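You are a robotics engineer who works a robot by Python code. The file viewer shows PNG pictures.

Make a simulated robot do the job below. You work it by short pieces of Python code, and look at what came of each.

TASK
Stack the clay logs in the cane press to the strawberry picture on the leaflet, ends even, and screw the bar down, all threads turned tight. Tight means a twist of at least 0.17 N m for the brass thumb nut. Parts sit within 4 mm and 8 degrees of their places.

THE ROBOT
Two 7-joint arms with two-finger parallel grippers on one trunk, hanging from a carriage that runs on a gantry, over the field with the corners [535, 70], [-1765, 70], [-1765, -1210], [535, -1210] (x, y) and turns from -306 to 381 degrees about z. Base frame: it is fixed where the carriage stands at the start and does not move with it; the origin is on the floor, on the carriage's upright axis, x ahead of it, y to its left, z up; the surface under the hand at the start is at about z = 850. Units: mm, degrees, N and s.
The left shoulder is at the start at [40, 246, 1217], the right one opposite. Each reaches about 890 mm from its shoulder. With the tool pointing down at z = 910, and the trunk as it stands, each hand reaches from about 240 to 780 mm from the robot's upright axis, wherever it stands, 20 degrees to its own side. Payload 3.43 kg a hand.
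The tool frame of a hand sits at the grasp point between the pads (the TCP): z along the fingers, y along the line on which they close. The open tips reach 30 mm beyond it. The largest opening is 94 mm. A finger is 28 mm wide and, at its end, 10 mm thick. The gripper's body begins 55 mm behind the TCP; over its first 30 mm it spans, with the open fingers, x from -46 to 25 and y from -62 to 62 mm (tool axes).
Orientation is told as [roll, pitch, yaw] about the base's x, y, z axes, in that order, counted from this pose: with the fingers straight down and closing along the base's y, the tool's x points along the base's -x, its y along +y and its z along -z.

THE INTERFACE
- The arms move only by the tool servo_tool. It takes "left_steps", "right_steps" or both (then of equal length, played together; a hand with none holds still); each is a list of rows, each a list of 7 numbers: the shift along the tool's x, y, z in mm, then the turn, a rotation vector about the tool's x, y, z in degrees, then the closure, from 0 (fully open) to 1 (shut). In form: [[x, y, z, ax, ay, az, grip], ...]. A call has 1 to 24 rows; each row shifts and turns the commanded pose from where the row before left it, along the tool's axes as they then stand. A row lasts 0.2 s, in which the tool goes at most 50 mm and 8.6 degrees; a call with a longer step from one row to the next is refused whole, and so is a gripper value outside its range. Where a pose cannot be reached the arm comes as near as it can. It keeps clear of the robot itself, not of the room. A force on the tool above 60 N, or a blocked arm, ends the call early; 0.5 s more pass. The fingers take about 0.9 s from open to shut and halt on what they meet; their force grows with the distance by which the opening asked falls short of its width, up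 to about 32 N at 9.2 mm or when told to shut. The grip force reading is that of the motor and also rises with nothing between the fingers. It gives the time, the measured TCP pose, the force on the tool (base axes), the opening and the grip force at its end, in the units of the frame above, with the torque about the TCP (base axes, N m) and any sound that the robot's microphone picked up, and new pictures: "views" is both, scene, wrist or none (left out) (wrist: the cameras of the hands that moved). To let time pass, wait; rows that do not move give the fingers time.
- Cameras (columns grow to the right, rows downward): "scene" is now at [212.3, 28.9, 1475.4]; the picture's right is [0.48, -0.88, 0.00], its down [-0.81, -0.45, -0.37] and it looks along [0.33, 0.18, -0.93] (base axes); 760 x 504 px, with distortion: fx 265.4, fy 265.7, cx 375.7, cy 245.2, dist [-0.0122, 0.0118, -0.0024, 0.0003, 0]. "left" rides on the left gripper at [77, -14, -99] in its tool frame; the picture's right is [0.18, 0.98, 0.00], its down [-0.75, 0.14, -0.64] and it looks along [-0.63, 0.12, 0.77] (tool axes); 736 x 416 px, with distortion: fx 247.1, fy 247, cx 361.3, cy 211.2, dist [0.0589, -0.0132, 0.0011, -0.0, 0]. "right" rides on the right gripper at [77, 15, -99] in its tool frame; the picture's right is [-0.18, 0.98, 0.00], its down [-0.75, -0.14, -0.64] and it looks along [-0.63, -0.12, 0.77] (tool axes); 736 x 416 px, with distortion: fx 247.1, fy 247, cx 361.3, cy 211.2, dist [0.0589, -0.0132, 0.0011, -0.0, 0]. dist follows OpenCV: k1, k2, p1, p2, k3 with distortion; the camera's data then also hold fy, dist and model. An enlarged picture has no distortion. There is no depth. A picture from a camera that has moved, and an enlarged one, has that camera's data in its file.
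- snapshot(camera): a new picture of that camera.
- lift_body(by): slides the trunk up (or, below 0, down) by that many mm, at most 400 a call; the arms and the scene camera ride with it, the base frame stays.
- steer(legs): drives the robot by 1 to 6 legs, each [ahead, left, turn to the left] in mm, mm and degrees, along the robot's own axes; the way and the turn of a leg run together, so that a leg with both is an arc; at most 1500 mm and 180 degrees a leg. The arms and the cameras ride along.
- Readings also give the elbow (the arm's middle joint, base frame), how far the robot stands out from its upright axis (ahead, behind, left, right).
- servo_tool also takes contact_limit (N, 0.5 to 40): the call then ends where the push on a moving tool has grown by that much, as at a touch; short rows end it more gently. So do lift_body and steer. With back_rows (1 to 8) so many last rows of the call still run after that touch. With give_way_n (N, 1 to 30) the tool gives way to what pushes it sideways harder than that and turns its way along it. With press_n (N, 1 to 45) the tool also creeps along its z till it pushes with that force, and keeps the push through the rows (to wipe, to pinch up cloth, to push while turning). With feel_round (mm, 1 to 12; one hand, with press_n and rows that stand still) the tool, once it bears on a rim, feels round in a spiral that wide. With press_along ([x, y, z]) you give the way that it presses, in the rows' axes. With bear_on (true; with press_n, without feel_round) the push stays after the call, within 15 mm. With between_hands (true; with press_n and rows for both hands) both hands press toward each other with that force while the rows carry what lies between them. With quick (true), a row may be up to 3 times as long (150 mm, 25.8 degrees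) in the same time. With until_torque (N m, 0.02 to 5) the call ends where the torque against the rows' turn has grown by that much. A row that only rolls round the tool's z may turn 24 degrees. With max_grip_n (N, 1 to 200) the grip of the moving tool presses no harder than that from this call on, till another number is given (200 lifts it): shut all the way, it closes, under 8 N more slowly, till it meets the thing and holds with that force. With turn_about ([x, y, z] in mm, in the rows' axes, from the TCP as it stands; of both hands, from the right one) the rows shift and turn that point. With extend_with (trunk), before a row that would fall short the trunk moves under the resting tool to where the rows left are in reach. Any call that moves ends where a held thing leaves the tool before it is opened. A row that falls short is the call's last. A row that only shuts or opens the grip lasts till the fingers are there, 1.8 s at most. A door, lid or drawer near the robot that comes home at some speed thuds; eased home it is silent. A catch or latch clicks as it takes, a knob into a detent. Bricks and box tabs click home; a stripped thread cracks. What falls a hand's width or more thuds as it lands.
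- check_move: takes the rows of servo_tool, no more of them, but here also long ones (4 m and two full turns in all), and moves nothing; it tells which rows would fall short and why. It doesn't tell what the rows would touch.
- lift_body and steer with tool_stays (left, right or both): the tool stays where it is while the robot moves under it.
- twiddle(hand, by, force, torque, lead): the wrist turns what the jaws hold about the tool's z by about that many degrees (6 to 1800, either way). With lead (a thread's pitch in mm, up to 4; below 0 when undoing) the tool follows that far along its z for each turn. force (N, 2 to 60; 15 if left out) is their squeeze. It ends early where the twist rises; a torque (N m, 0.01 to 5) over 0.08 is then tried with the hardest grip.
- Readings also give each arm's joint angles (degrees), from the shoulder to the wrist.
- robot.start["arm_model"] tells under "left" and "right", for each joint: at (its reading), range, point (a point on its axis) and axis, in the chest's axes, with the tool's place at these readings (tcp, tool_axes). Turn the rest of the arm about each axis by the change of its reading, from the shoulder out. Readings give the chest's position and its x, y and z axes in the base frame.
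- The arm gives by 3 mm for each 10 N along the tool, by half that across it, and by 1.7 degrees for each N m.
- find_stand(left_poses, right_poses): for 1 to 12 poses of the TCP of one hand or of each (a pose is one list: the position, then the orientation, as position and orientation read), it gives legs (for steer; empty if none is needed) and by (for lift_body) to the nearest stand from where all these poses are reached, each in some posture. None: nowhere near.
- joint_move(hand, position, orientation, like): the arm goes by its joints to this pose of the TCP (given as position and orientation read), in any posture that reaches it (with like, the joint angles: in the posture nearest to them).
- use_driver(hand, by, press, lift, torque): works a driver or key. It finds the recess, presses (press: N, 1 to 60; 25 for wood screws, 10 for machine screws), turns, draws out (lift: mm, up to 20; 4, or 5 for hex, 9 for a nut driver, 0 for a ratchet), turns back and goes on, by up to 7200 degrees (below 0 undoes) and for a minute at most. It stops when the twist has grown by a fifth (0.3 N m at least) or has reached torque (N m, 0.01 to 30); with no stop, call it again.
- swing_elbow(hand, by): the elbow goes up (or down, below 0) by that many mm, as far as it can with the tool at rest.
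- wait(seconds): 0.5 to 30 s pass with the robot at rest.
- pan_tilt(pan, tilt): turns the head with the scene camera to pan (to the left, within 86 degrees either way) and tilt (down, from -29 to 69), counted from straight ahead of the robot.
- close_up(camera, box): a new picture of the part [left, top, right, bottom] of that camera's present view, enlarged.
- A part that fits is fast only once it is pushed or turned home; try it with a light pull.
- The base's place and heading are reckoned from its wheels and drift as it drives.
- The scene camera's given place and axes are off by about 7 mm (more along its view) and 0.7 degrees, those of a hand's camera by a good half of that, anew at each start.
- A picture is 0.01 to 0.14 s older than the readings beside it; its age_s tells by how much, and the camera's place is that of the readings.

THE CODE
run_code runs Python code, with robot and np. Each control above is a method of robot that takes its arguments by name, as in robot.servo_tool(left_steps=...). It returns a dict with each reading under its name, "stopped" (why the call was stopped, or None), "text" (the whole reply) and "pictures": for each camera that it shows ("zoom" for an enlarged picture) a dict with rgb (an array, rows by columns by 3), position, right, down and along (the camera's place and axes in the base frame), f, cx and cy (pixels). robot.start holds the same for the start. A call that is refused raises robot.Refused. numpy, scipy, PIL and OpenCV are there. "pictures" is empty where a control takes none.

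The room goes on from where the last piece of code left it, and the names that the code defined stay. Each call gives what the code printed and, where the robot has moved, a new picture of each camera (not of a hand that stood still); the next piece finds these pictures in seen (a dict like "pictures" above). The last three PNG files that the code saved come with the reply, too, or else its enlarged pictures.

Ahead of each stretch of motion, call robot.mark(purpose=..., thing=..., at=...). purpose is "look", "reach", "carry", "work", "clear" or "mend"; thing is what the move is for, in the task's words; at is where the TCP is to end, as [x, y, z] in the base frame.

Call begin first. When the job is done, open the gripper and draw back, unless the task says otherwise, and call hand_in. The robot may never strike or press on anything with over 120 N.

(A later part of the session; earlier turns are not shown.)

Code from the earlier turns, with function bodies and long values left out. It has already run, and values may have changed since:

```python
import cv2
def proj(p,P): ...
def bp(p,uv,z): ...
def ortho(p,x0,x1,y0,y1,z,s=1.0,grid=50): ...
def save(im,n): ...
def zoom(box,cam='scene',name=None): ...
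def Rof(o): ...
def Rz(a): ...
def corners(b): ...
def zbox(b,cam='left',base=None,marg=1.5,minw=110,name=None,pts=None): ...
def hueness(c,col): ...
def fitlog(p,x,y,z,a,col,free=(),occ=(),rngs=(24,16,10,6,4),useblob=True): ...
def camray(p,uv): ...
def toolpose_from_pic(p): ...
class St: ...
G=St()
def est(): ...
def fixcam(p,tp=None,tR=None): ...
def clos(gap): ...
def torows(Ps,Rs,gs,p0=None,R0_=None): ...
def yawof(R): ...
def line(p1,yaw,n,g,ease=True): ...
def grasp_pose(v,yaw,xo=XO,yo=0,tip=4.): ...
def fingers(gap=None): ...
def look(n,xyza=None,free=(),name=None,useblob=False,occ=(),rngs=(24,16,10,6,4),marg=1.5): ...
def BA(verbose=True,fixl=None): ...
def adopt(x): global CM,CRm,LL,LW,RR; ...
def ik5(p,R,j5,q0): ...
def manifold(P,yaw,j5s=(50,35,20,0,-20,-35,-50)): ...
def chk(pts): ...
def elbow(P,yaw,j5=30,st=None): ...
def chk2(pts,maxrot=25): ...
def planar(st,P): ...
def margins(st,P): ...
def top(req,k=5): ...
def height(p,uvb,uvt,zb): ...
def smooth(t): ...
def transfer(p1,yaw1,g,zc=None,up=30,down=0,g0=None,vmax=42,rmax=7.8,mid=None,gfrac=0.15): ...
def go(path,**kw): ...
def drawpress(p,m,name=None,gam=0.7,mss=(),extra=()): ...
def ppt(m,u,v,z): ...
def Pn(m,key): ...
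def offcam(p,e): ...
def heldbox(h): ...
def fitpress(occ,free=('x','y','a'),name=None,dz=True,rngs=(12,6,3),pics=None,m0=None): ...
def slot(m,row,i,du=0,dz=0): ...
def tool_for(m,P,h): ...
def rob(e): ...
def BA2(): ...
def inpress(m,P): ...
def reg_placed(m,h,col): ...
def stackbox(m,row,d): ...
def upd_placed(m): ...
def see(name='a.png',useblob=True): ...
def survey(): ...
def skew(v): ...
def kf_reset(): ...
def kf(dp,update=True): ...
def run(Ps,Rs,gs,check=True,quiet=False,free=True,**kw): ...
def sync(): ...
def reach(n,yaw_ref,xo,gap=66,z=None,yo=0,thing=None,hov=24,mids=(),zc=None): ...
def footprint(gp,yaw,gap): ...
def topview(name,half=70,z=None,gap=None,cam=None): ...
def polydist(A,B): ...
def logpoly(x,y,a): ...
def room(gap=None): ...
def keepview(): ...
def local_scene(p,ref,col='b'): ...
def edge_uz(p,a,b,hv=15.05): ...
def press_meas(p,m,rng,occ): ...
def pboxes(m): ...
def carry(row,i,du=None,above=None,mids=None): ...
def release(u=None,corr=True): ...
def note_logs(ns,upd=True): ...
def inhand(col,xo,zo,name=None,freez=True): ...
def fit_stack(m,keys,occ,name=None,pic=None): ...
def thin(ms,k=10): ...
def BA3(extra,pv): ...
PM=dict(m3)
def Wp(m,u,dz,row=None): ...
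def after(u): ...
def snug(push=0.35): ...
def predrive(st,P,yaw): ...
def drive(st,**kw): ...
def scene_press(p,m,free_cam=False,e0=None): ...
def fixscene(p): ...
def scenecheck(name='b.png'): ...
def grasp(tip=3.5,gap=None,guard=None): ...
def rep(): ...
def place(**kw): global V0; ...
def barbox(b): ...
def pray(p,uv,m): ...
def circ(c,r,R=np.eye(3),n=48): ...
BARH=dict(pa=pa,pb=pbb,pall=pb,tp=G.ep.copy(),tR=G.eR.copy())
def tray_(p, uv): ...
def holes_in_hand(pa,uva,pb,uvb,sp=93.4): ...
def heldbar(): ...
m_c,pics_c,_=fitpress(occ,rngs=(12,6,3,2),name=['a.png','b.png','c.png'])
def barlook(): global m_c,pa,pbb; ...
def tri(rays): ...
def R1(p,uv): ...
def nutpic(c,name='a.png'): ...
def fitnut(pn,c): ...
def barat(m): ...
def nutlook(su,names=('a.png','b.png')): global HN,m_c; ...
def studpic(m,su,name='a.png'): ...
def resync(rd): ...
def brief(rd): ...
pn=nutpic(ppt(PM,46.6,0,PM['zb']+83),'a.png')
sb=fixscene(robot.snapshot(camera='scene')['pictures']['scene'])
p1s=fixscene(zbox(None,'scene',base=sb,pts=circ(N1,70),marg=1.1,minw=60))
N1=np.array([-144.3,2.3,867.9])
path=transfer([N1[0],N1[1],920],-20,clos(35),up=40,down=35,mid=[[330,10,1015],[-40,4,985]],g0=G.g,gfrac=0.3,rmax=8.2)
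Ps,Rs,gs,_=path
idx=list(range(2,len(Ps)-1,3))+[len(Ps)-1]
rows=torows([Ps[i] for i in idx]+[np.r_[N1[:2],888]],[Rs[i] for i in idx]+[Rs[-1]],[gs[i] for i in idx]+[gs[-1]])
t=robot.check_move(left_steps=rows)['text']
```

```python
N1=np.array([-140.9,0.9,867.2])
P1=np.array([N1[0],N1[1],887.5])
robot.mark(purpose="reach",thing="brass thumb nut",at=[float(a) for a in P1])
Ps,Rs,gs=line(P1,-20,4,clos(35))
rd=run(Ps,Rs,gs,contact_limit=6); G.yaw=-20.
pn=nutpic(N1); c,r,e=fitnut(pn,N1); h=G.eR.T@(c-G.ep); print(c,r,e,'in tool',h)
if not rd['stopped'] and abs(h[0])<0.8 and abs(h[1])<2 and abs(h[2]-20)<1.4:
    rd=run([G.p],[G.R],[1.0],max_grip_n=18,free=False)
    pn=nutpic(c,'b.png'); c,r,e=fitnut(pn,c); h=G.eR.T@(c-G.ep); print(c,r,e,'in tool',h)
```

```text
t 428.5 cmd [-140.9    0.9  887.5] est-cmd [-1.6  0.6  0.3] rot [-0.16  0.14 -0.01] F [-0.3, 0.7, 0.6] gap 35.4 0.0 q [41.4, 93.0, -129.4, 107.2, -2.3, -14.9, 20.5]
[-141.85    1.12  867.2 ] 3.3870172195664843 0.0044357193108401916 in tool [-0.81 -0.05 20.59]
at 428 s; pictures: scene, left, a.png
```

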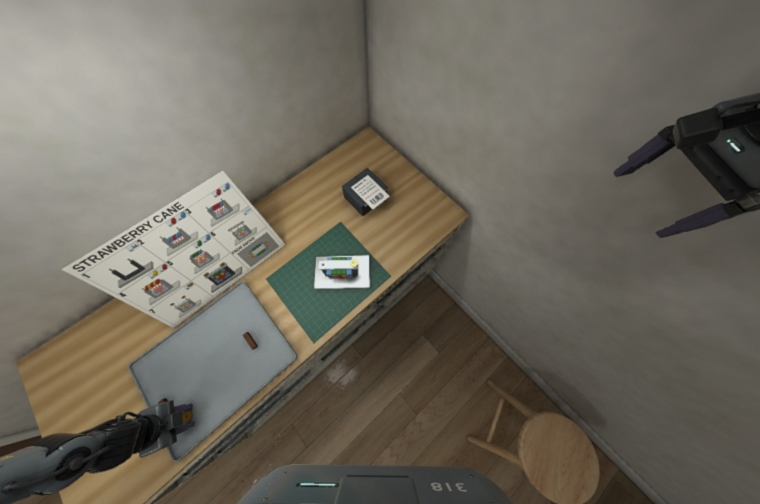

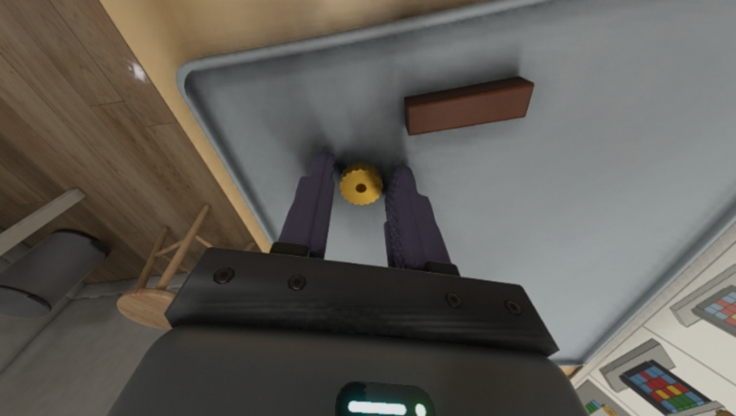

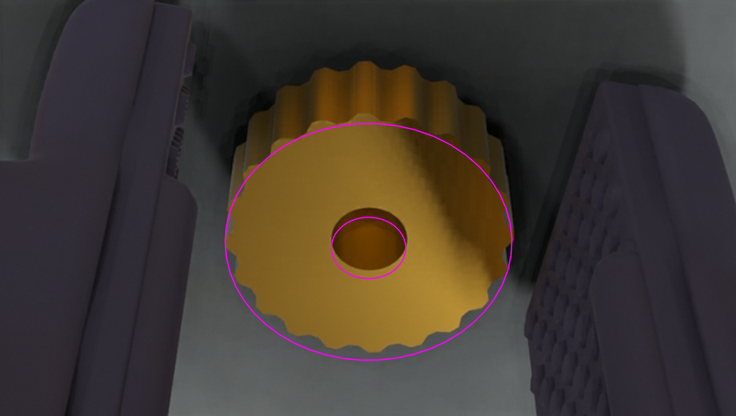

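```python
rd=run([G.p],[G.R],[1.0],max_grip_n=18,free=False)
pn=nutpic(c,'b.png'); c,r,e=fitnut(pn,c)
dzz=(r/3.375-1)*122; c,r,e=fitnut(pn,bp(pn,proj(pn,c[None]),c[2]+dzz)[0]); HN=G.eR.T@(c-G.ep); print(c,r,e,'in tool',HN)
assert 22<rd['left_finger_gap']<26 and abs(HN[0])<1.3
PM.update(x=435.9,y=42.5,a=-40.15)
P1=ppt(PM,-46.6,0,998.)-Rof([0,0,-40])@np.r_[HN[:2],0]
robot.mark(purpose="carry",thing=G.thing,at=[float(P1[0]),float(P1[1]),981.])
go(transfer(P1,-40,1.0,up=50,down=16,mid=[[60,25,990],[280,58,1014]],vmax=42))
d=nutlook(-1,names=('a.png',)); ps=studpic(m_c,-1,'b.png')
```

```text
t 429.8 cmd [-141.4    1.1  887.7] est-cmd [-1.1  0.5  0. ] rot [-0.12  0.1   0.02] F [0.7, 0.0, 0.6] gap 24.2 18.4 q [41.4, 93.0, -129.4, 107.2, -2.3, -14.9, 20.5]
[-142.15    1.25  867.9 ] 3.3751105832748562 0.004112279633286864 in tool [-0.51 -0.14 19.85]
t 433.3 cmd [400.  73. 998.] est-cmd [ 0.7  0.8 -1.1] rot [-0.    0.25  0.19] F [-0.2, -0.7, -0.7] gap 23.9 18.5 q [74.6, 32.0, -102.3, 92.3, -70.3, -13.7, 61.4]
press {'x': 435.93, 'y': 42.57, 'a': -40.59} dz 0.03 res 0.075 203
in hand [-0.57 -0.16 19.85] r 3.37 nut bottom rel. stud tip [0.   0.57 8.76]
at 433 s; pictures: scene, left, c.png, a.png, b.png
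```

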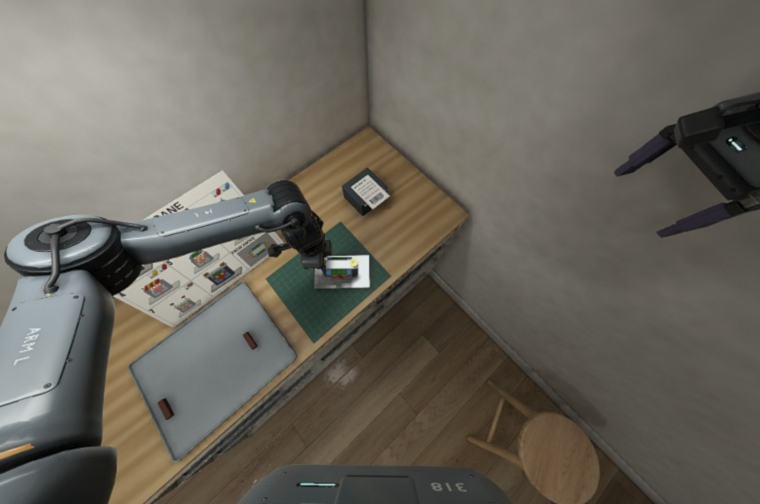

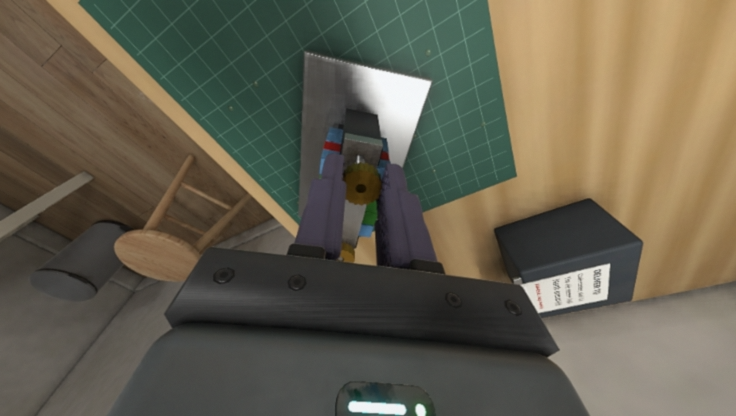

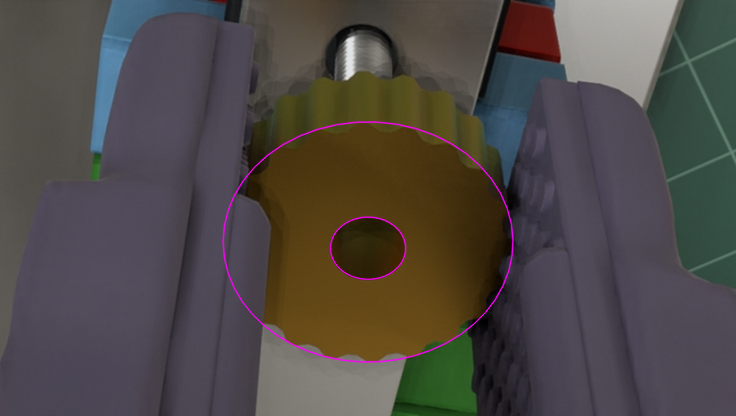

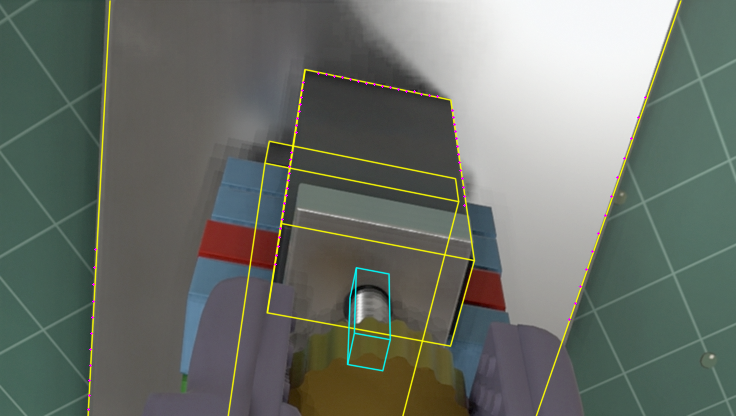

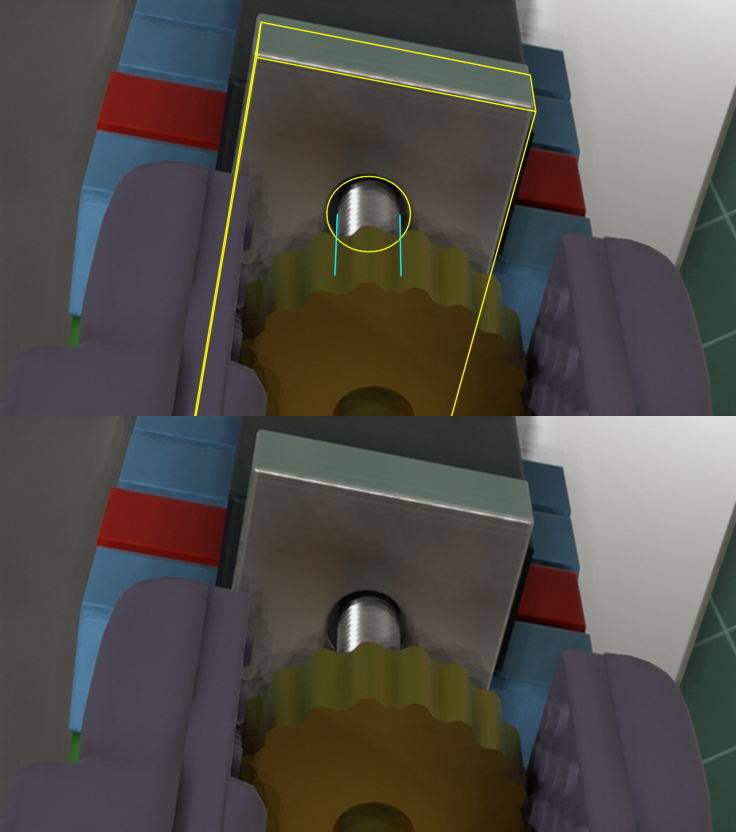

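```python
p0=G.p.copy(); dv=Rz(m_c['a'])@np.array([0.0,-0.25,0])
dz=np.cumsum([2.5,3,2,1.5,1.3,1.3,1.5,1.5,1.2,1,1,1,1,1,1]); print(dz[-1])
Ps=[p0+dv-[0,0,d] for d in dz]
robot.mark(purpose="carry",thing=G.thing,at=[float(a) for a in p0+dv-[0,0,17]])
rd=run(Ps,[G.R]*len(Ps),[1.0]*len(Ps),contact_limit=4,free=False)
d=nutlook(-1,names=())
```

```text
21.8
STOPPED: stopped in row 13 (left hand): the force on the tool changed by as much as was asked; the 
t 436.4 cmd [400.1  73.2 981. ] est-cmd [-0.1 -0.8  0. ] rot [0.06 0.14 0.16] F [-0.5, -0.6, 0.4] gap 23.9 18.8 q [73.1, 31.5, -102.8, 90.5, -68.5, -14.6, 60.0]
press {'x': 435.87, 'y': 41.15, 'a': -40.22} dz 1.1 res 0.037 182
in hand [-0.53 -0.2  19.85] r 3.36 nut bottom rel. stud tip [-0.6   0.36 -8.23]
at 436 s; pictures: scene, left, c.png
```

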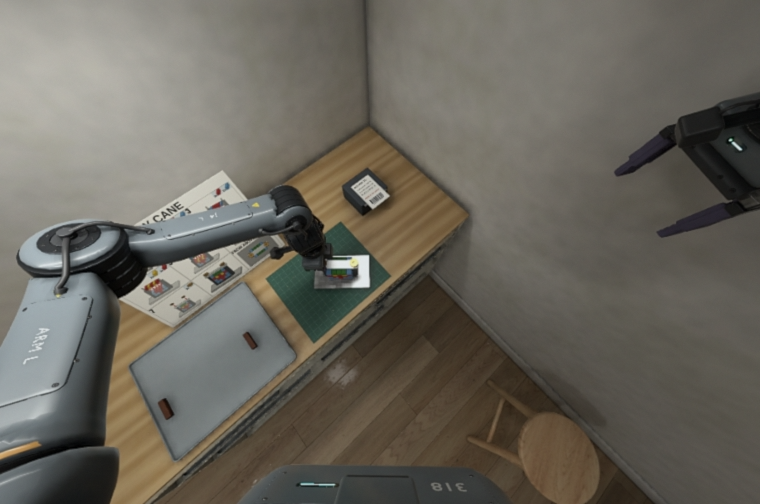

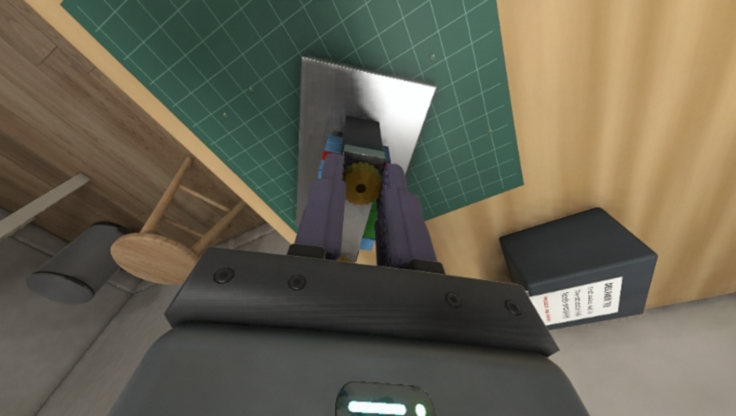

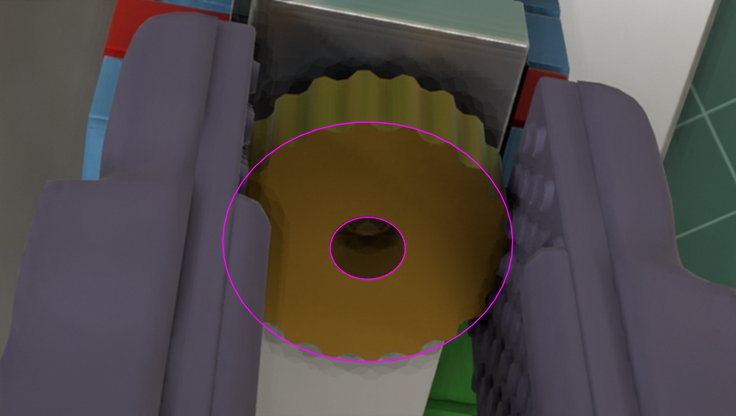

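```python
robot.mark(purpose="work",thing=G.thing,at=[float(G.p[0]),float(G.p[1]),976.5])
rd=robot.twiddle(hand='left',by=1800,force=15,torque=0.25,lead=1.0)
brief(rd); resync(rd); print(G.ep,G.yaw)
pn=nutpic(ppt(PM,-46.6,0,PM['zb']+83),'a.png'); scenecheck('b.png')
```

```text
clock: 496.3
left_position: [401.2, 72.0, 977.2]
left_orientation: [-0.3, -0.5, 89.7]
left_ft_force: [-0.5, -0.3, 0.2]
left_mean force: [0.0, 0.33, -0.16]
left_moment: [-0.02, -0.04, -0.05]
left_finger_gap: 37.9
left_finger_force: 0.0
left_joint angles: [75.3, 31.0, -107.2, 91.3, -65.0, -13.7, -169.2]
left_elbow: [151.7, 134.8, 1366.9]
fingers rolled: 1130.0
strokes: 7
[400.99  71.75 977.57] 89.68420583960716
scene press [435.68  41.45 -40.08] 0.116 model 435.9 42.5 -40.15
at 496 s; pictures: scene, left, a.png, b.png
```

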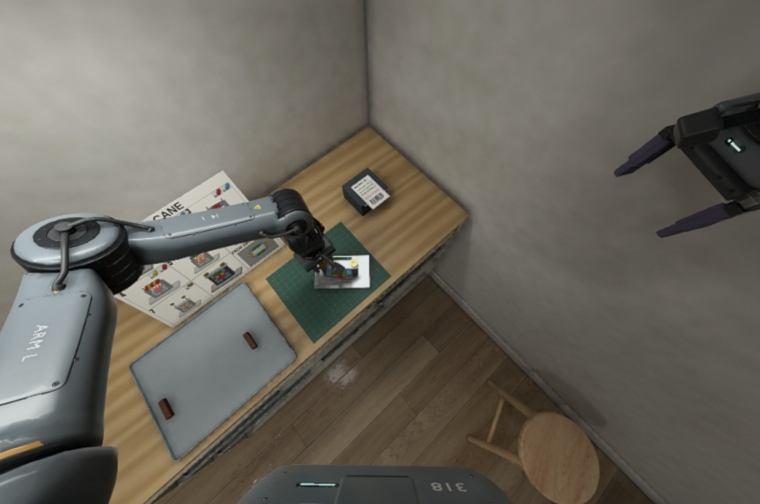

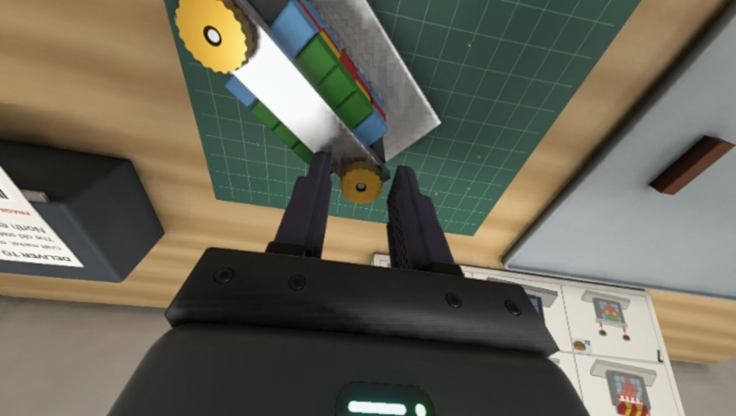

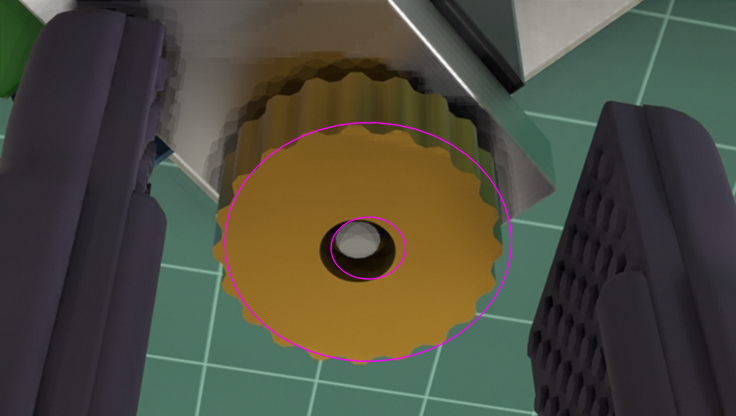

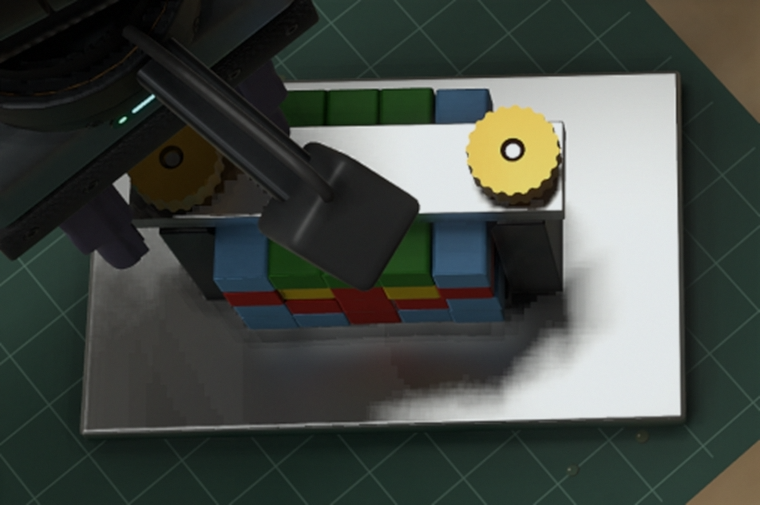

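```python
G.yaw=-270.3
rd=robot.twiddle(hand='left',by=900,force=15,torque=0.25,lead=1.0)
brief(rd); resync(rd); print(G.ep,G.yaw)
pn=nutpic(ppt(PM,-46.6,0,PM['zb']+83),'a.png'); scenecheck('b.png')
```

```text
clock: 530.0
left_position: [401.3, 72.8, 975.5]
left_orientation: [-0.4, 0.1, 124.4]
left_ft_force: [0.2, 1.0, -0.5]
left_mean force: [-0.22, -0.08, -0.13]
left_moment: [0.01, 0.01, 0.0]
left_finger_gap: 37.6
left_finger_force: 0.0
left_joint angles: [68.3, 32.3, -96.8, 89.6, -70.7, -18.3, -138.5]
left_elbow: [136.4, 126.3, 1336.0]
fingers rolled: 321.0
strokes: 4
stopped: the twist at the wrist rose to the torque asked for
[401.19  72.07 975.91] -235.57592374822167
scene press [435.62  41.45 -40.05] 0.109 model 435.9 42.5 -40.15
at 530 s; pictures: scene, left, a.png, b.png
```

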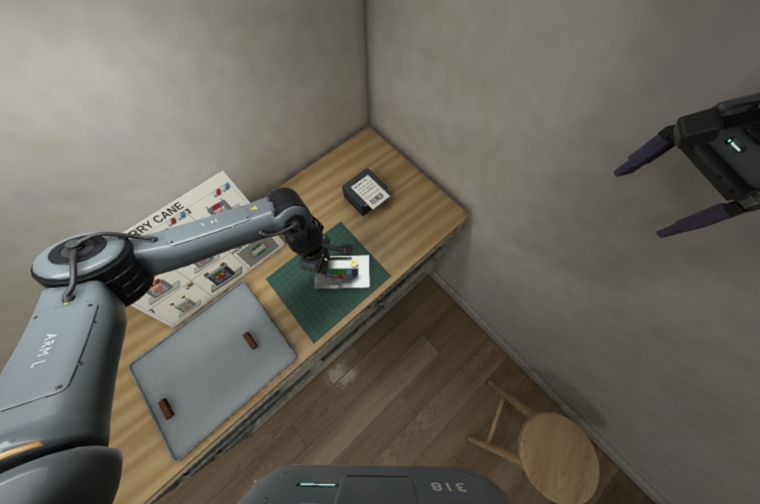

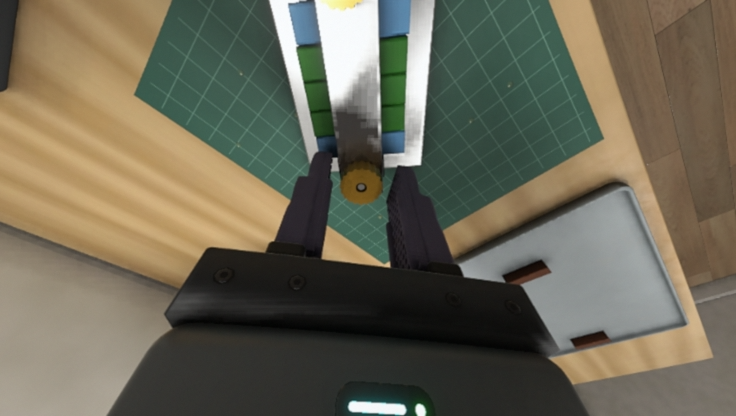

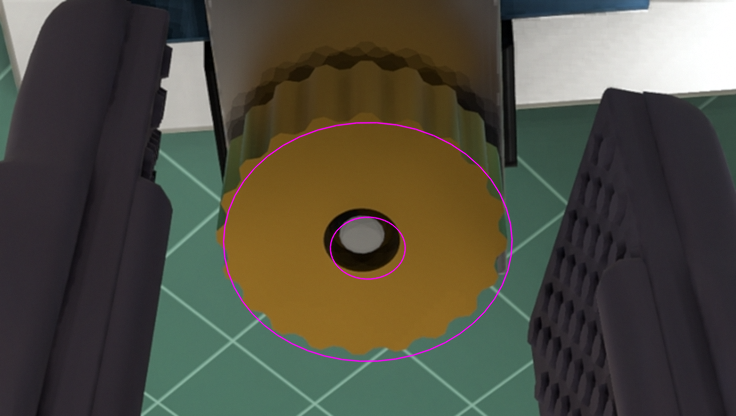

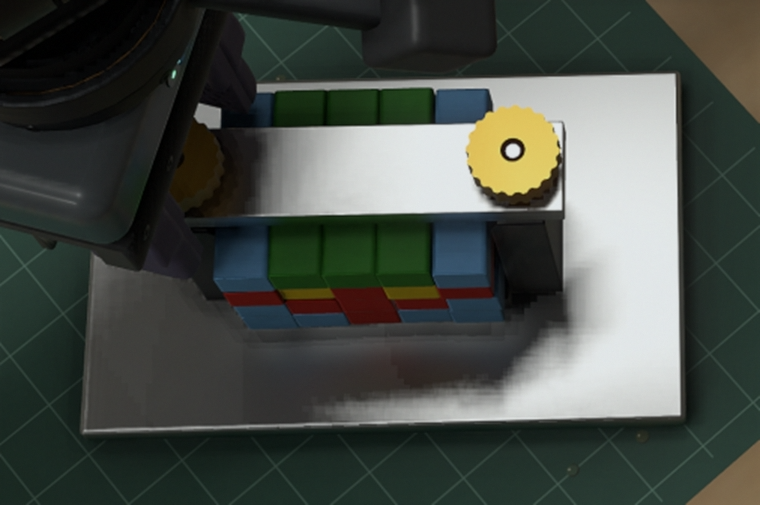

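```python
DONE=[1,-1]
P1=np.array([300.,40.,1090.])
robot.mark(purpose="clear",thing="brass thumb nut",at=P1.tolist())
Ps,Rs,gs,y1=transfer(P1,-200,0.0,up=60,g0=G.g,gfrac=0.03)
go((Ps,Rs,gs,y1))
scenecheck('a.png')
base=fixcam(G.base); B=pboxes(PM)
zbox(None,base=base,pts=np.r_[corners(B['plate']),corners(B['sA']),corners(B['sB'])],marg=1.05,name='b.png')
zoom([0,150,480,468],'scene','c.png');
```

```text
t 531.9 cmd [ 300.   40. 1090.] est-cmd [-1.1 -1.   1.3] rot [ 0.11 -0.26 -0.17] F [0.7, 0.2, 0.4] gap 94.1 0.0 q [91.8, 48.3, -111.3, 124.5, -72.5, -10.4, -84.0]
scene press [435.99  41.3  -40.08] 0.088 model 435.9 42.5 -40.15
at 532 s; pictures: scene, left, a.png, b.png, c.png
```

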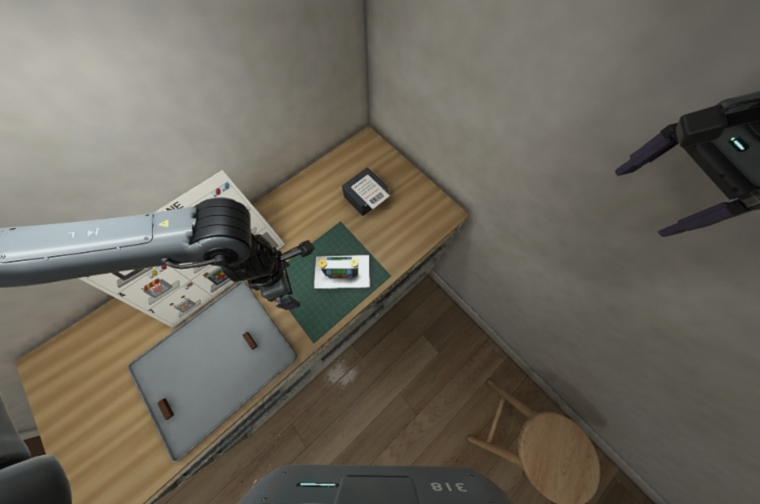

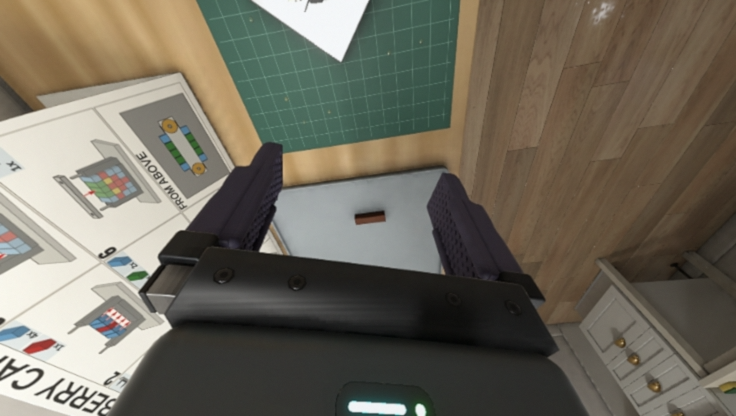

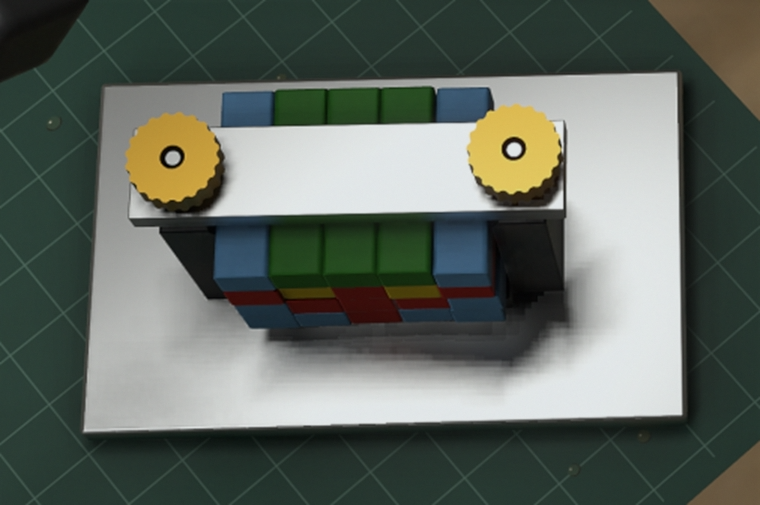

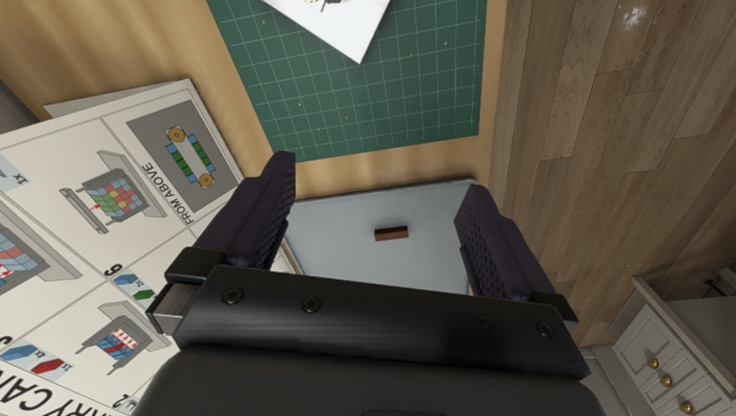

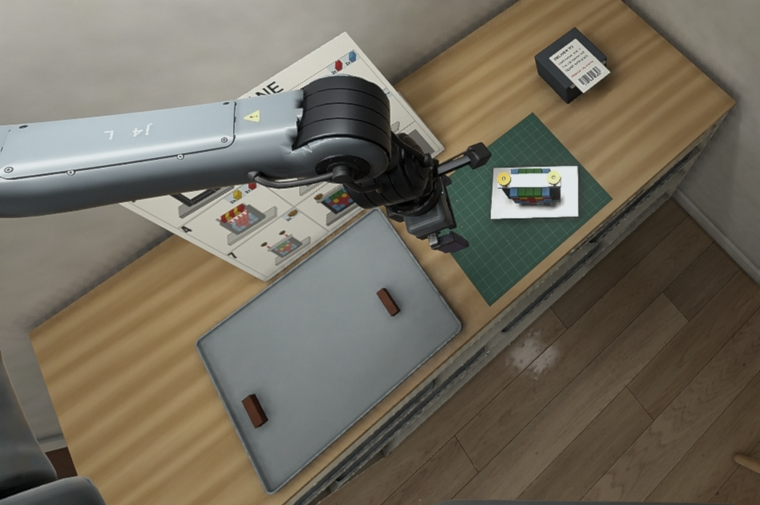

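```python
sb=fixscene(robot.snapshot(camera='scene')['pictures']['scene'])
m=dict(PM,x=435.95,y=41.3,a=-40.08)
pf=fixscene(zbox(None,'scene',base=sb,pts=[ppt(m,su*60,-27.2,z) for su in(-1,1) for z in(865,945)],marg=1.1,minw=50))
us=np.arange(-60,60,1/6); zs=np.arange(948,864,-1/6); U,Z=np.meshgrid(us,zs)
P=np.array([m['x'],m['y'],0])+np.stack([U,np.full_like(U,-27.2),Z],-1)@Rz(m['a']).T
uv=proj(pf,P).astype(np.float32); im=cv2.remap(pf['rgb'],uv[...,0],uv[...,1],cv2.INTER_CUBIC)
save((255*(im/255.)**0.7).astype(np.uint8),'a.png')
save(BARH['pall']['rgb']*0+0,'b.png') if False else None
zoom([190,255,255,298],'scene','b.png');
```

```text
at 532 s; pictures: a.png, b.png
```

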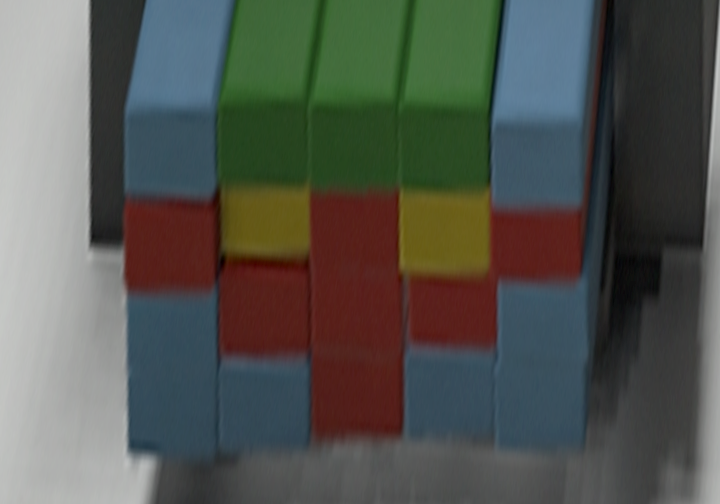

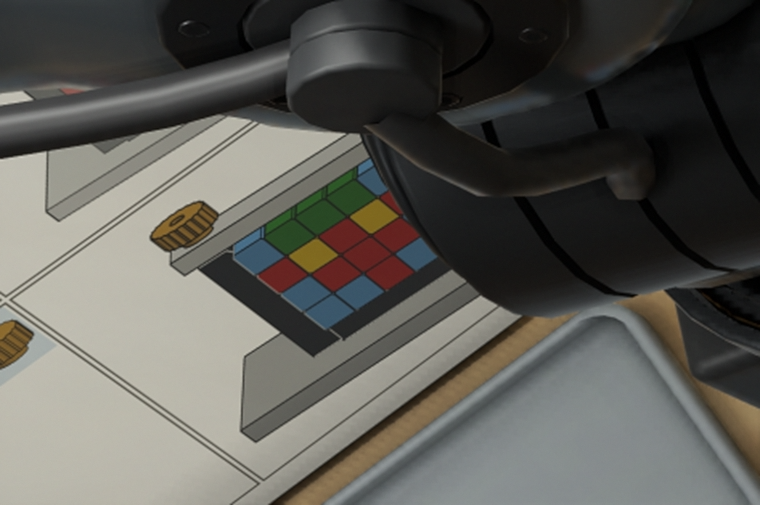

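Request:
hand_in()

```text
Handed in.
```

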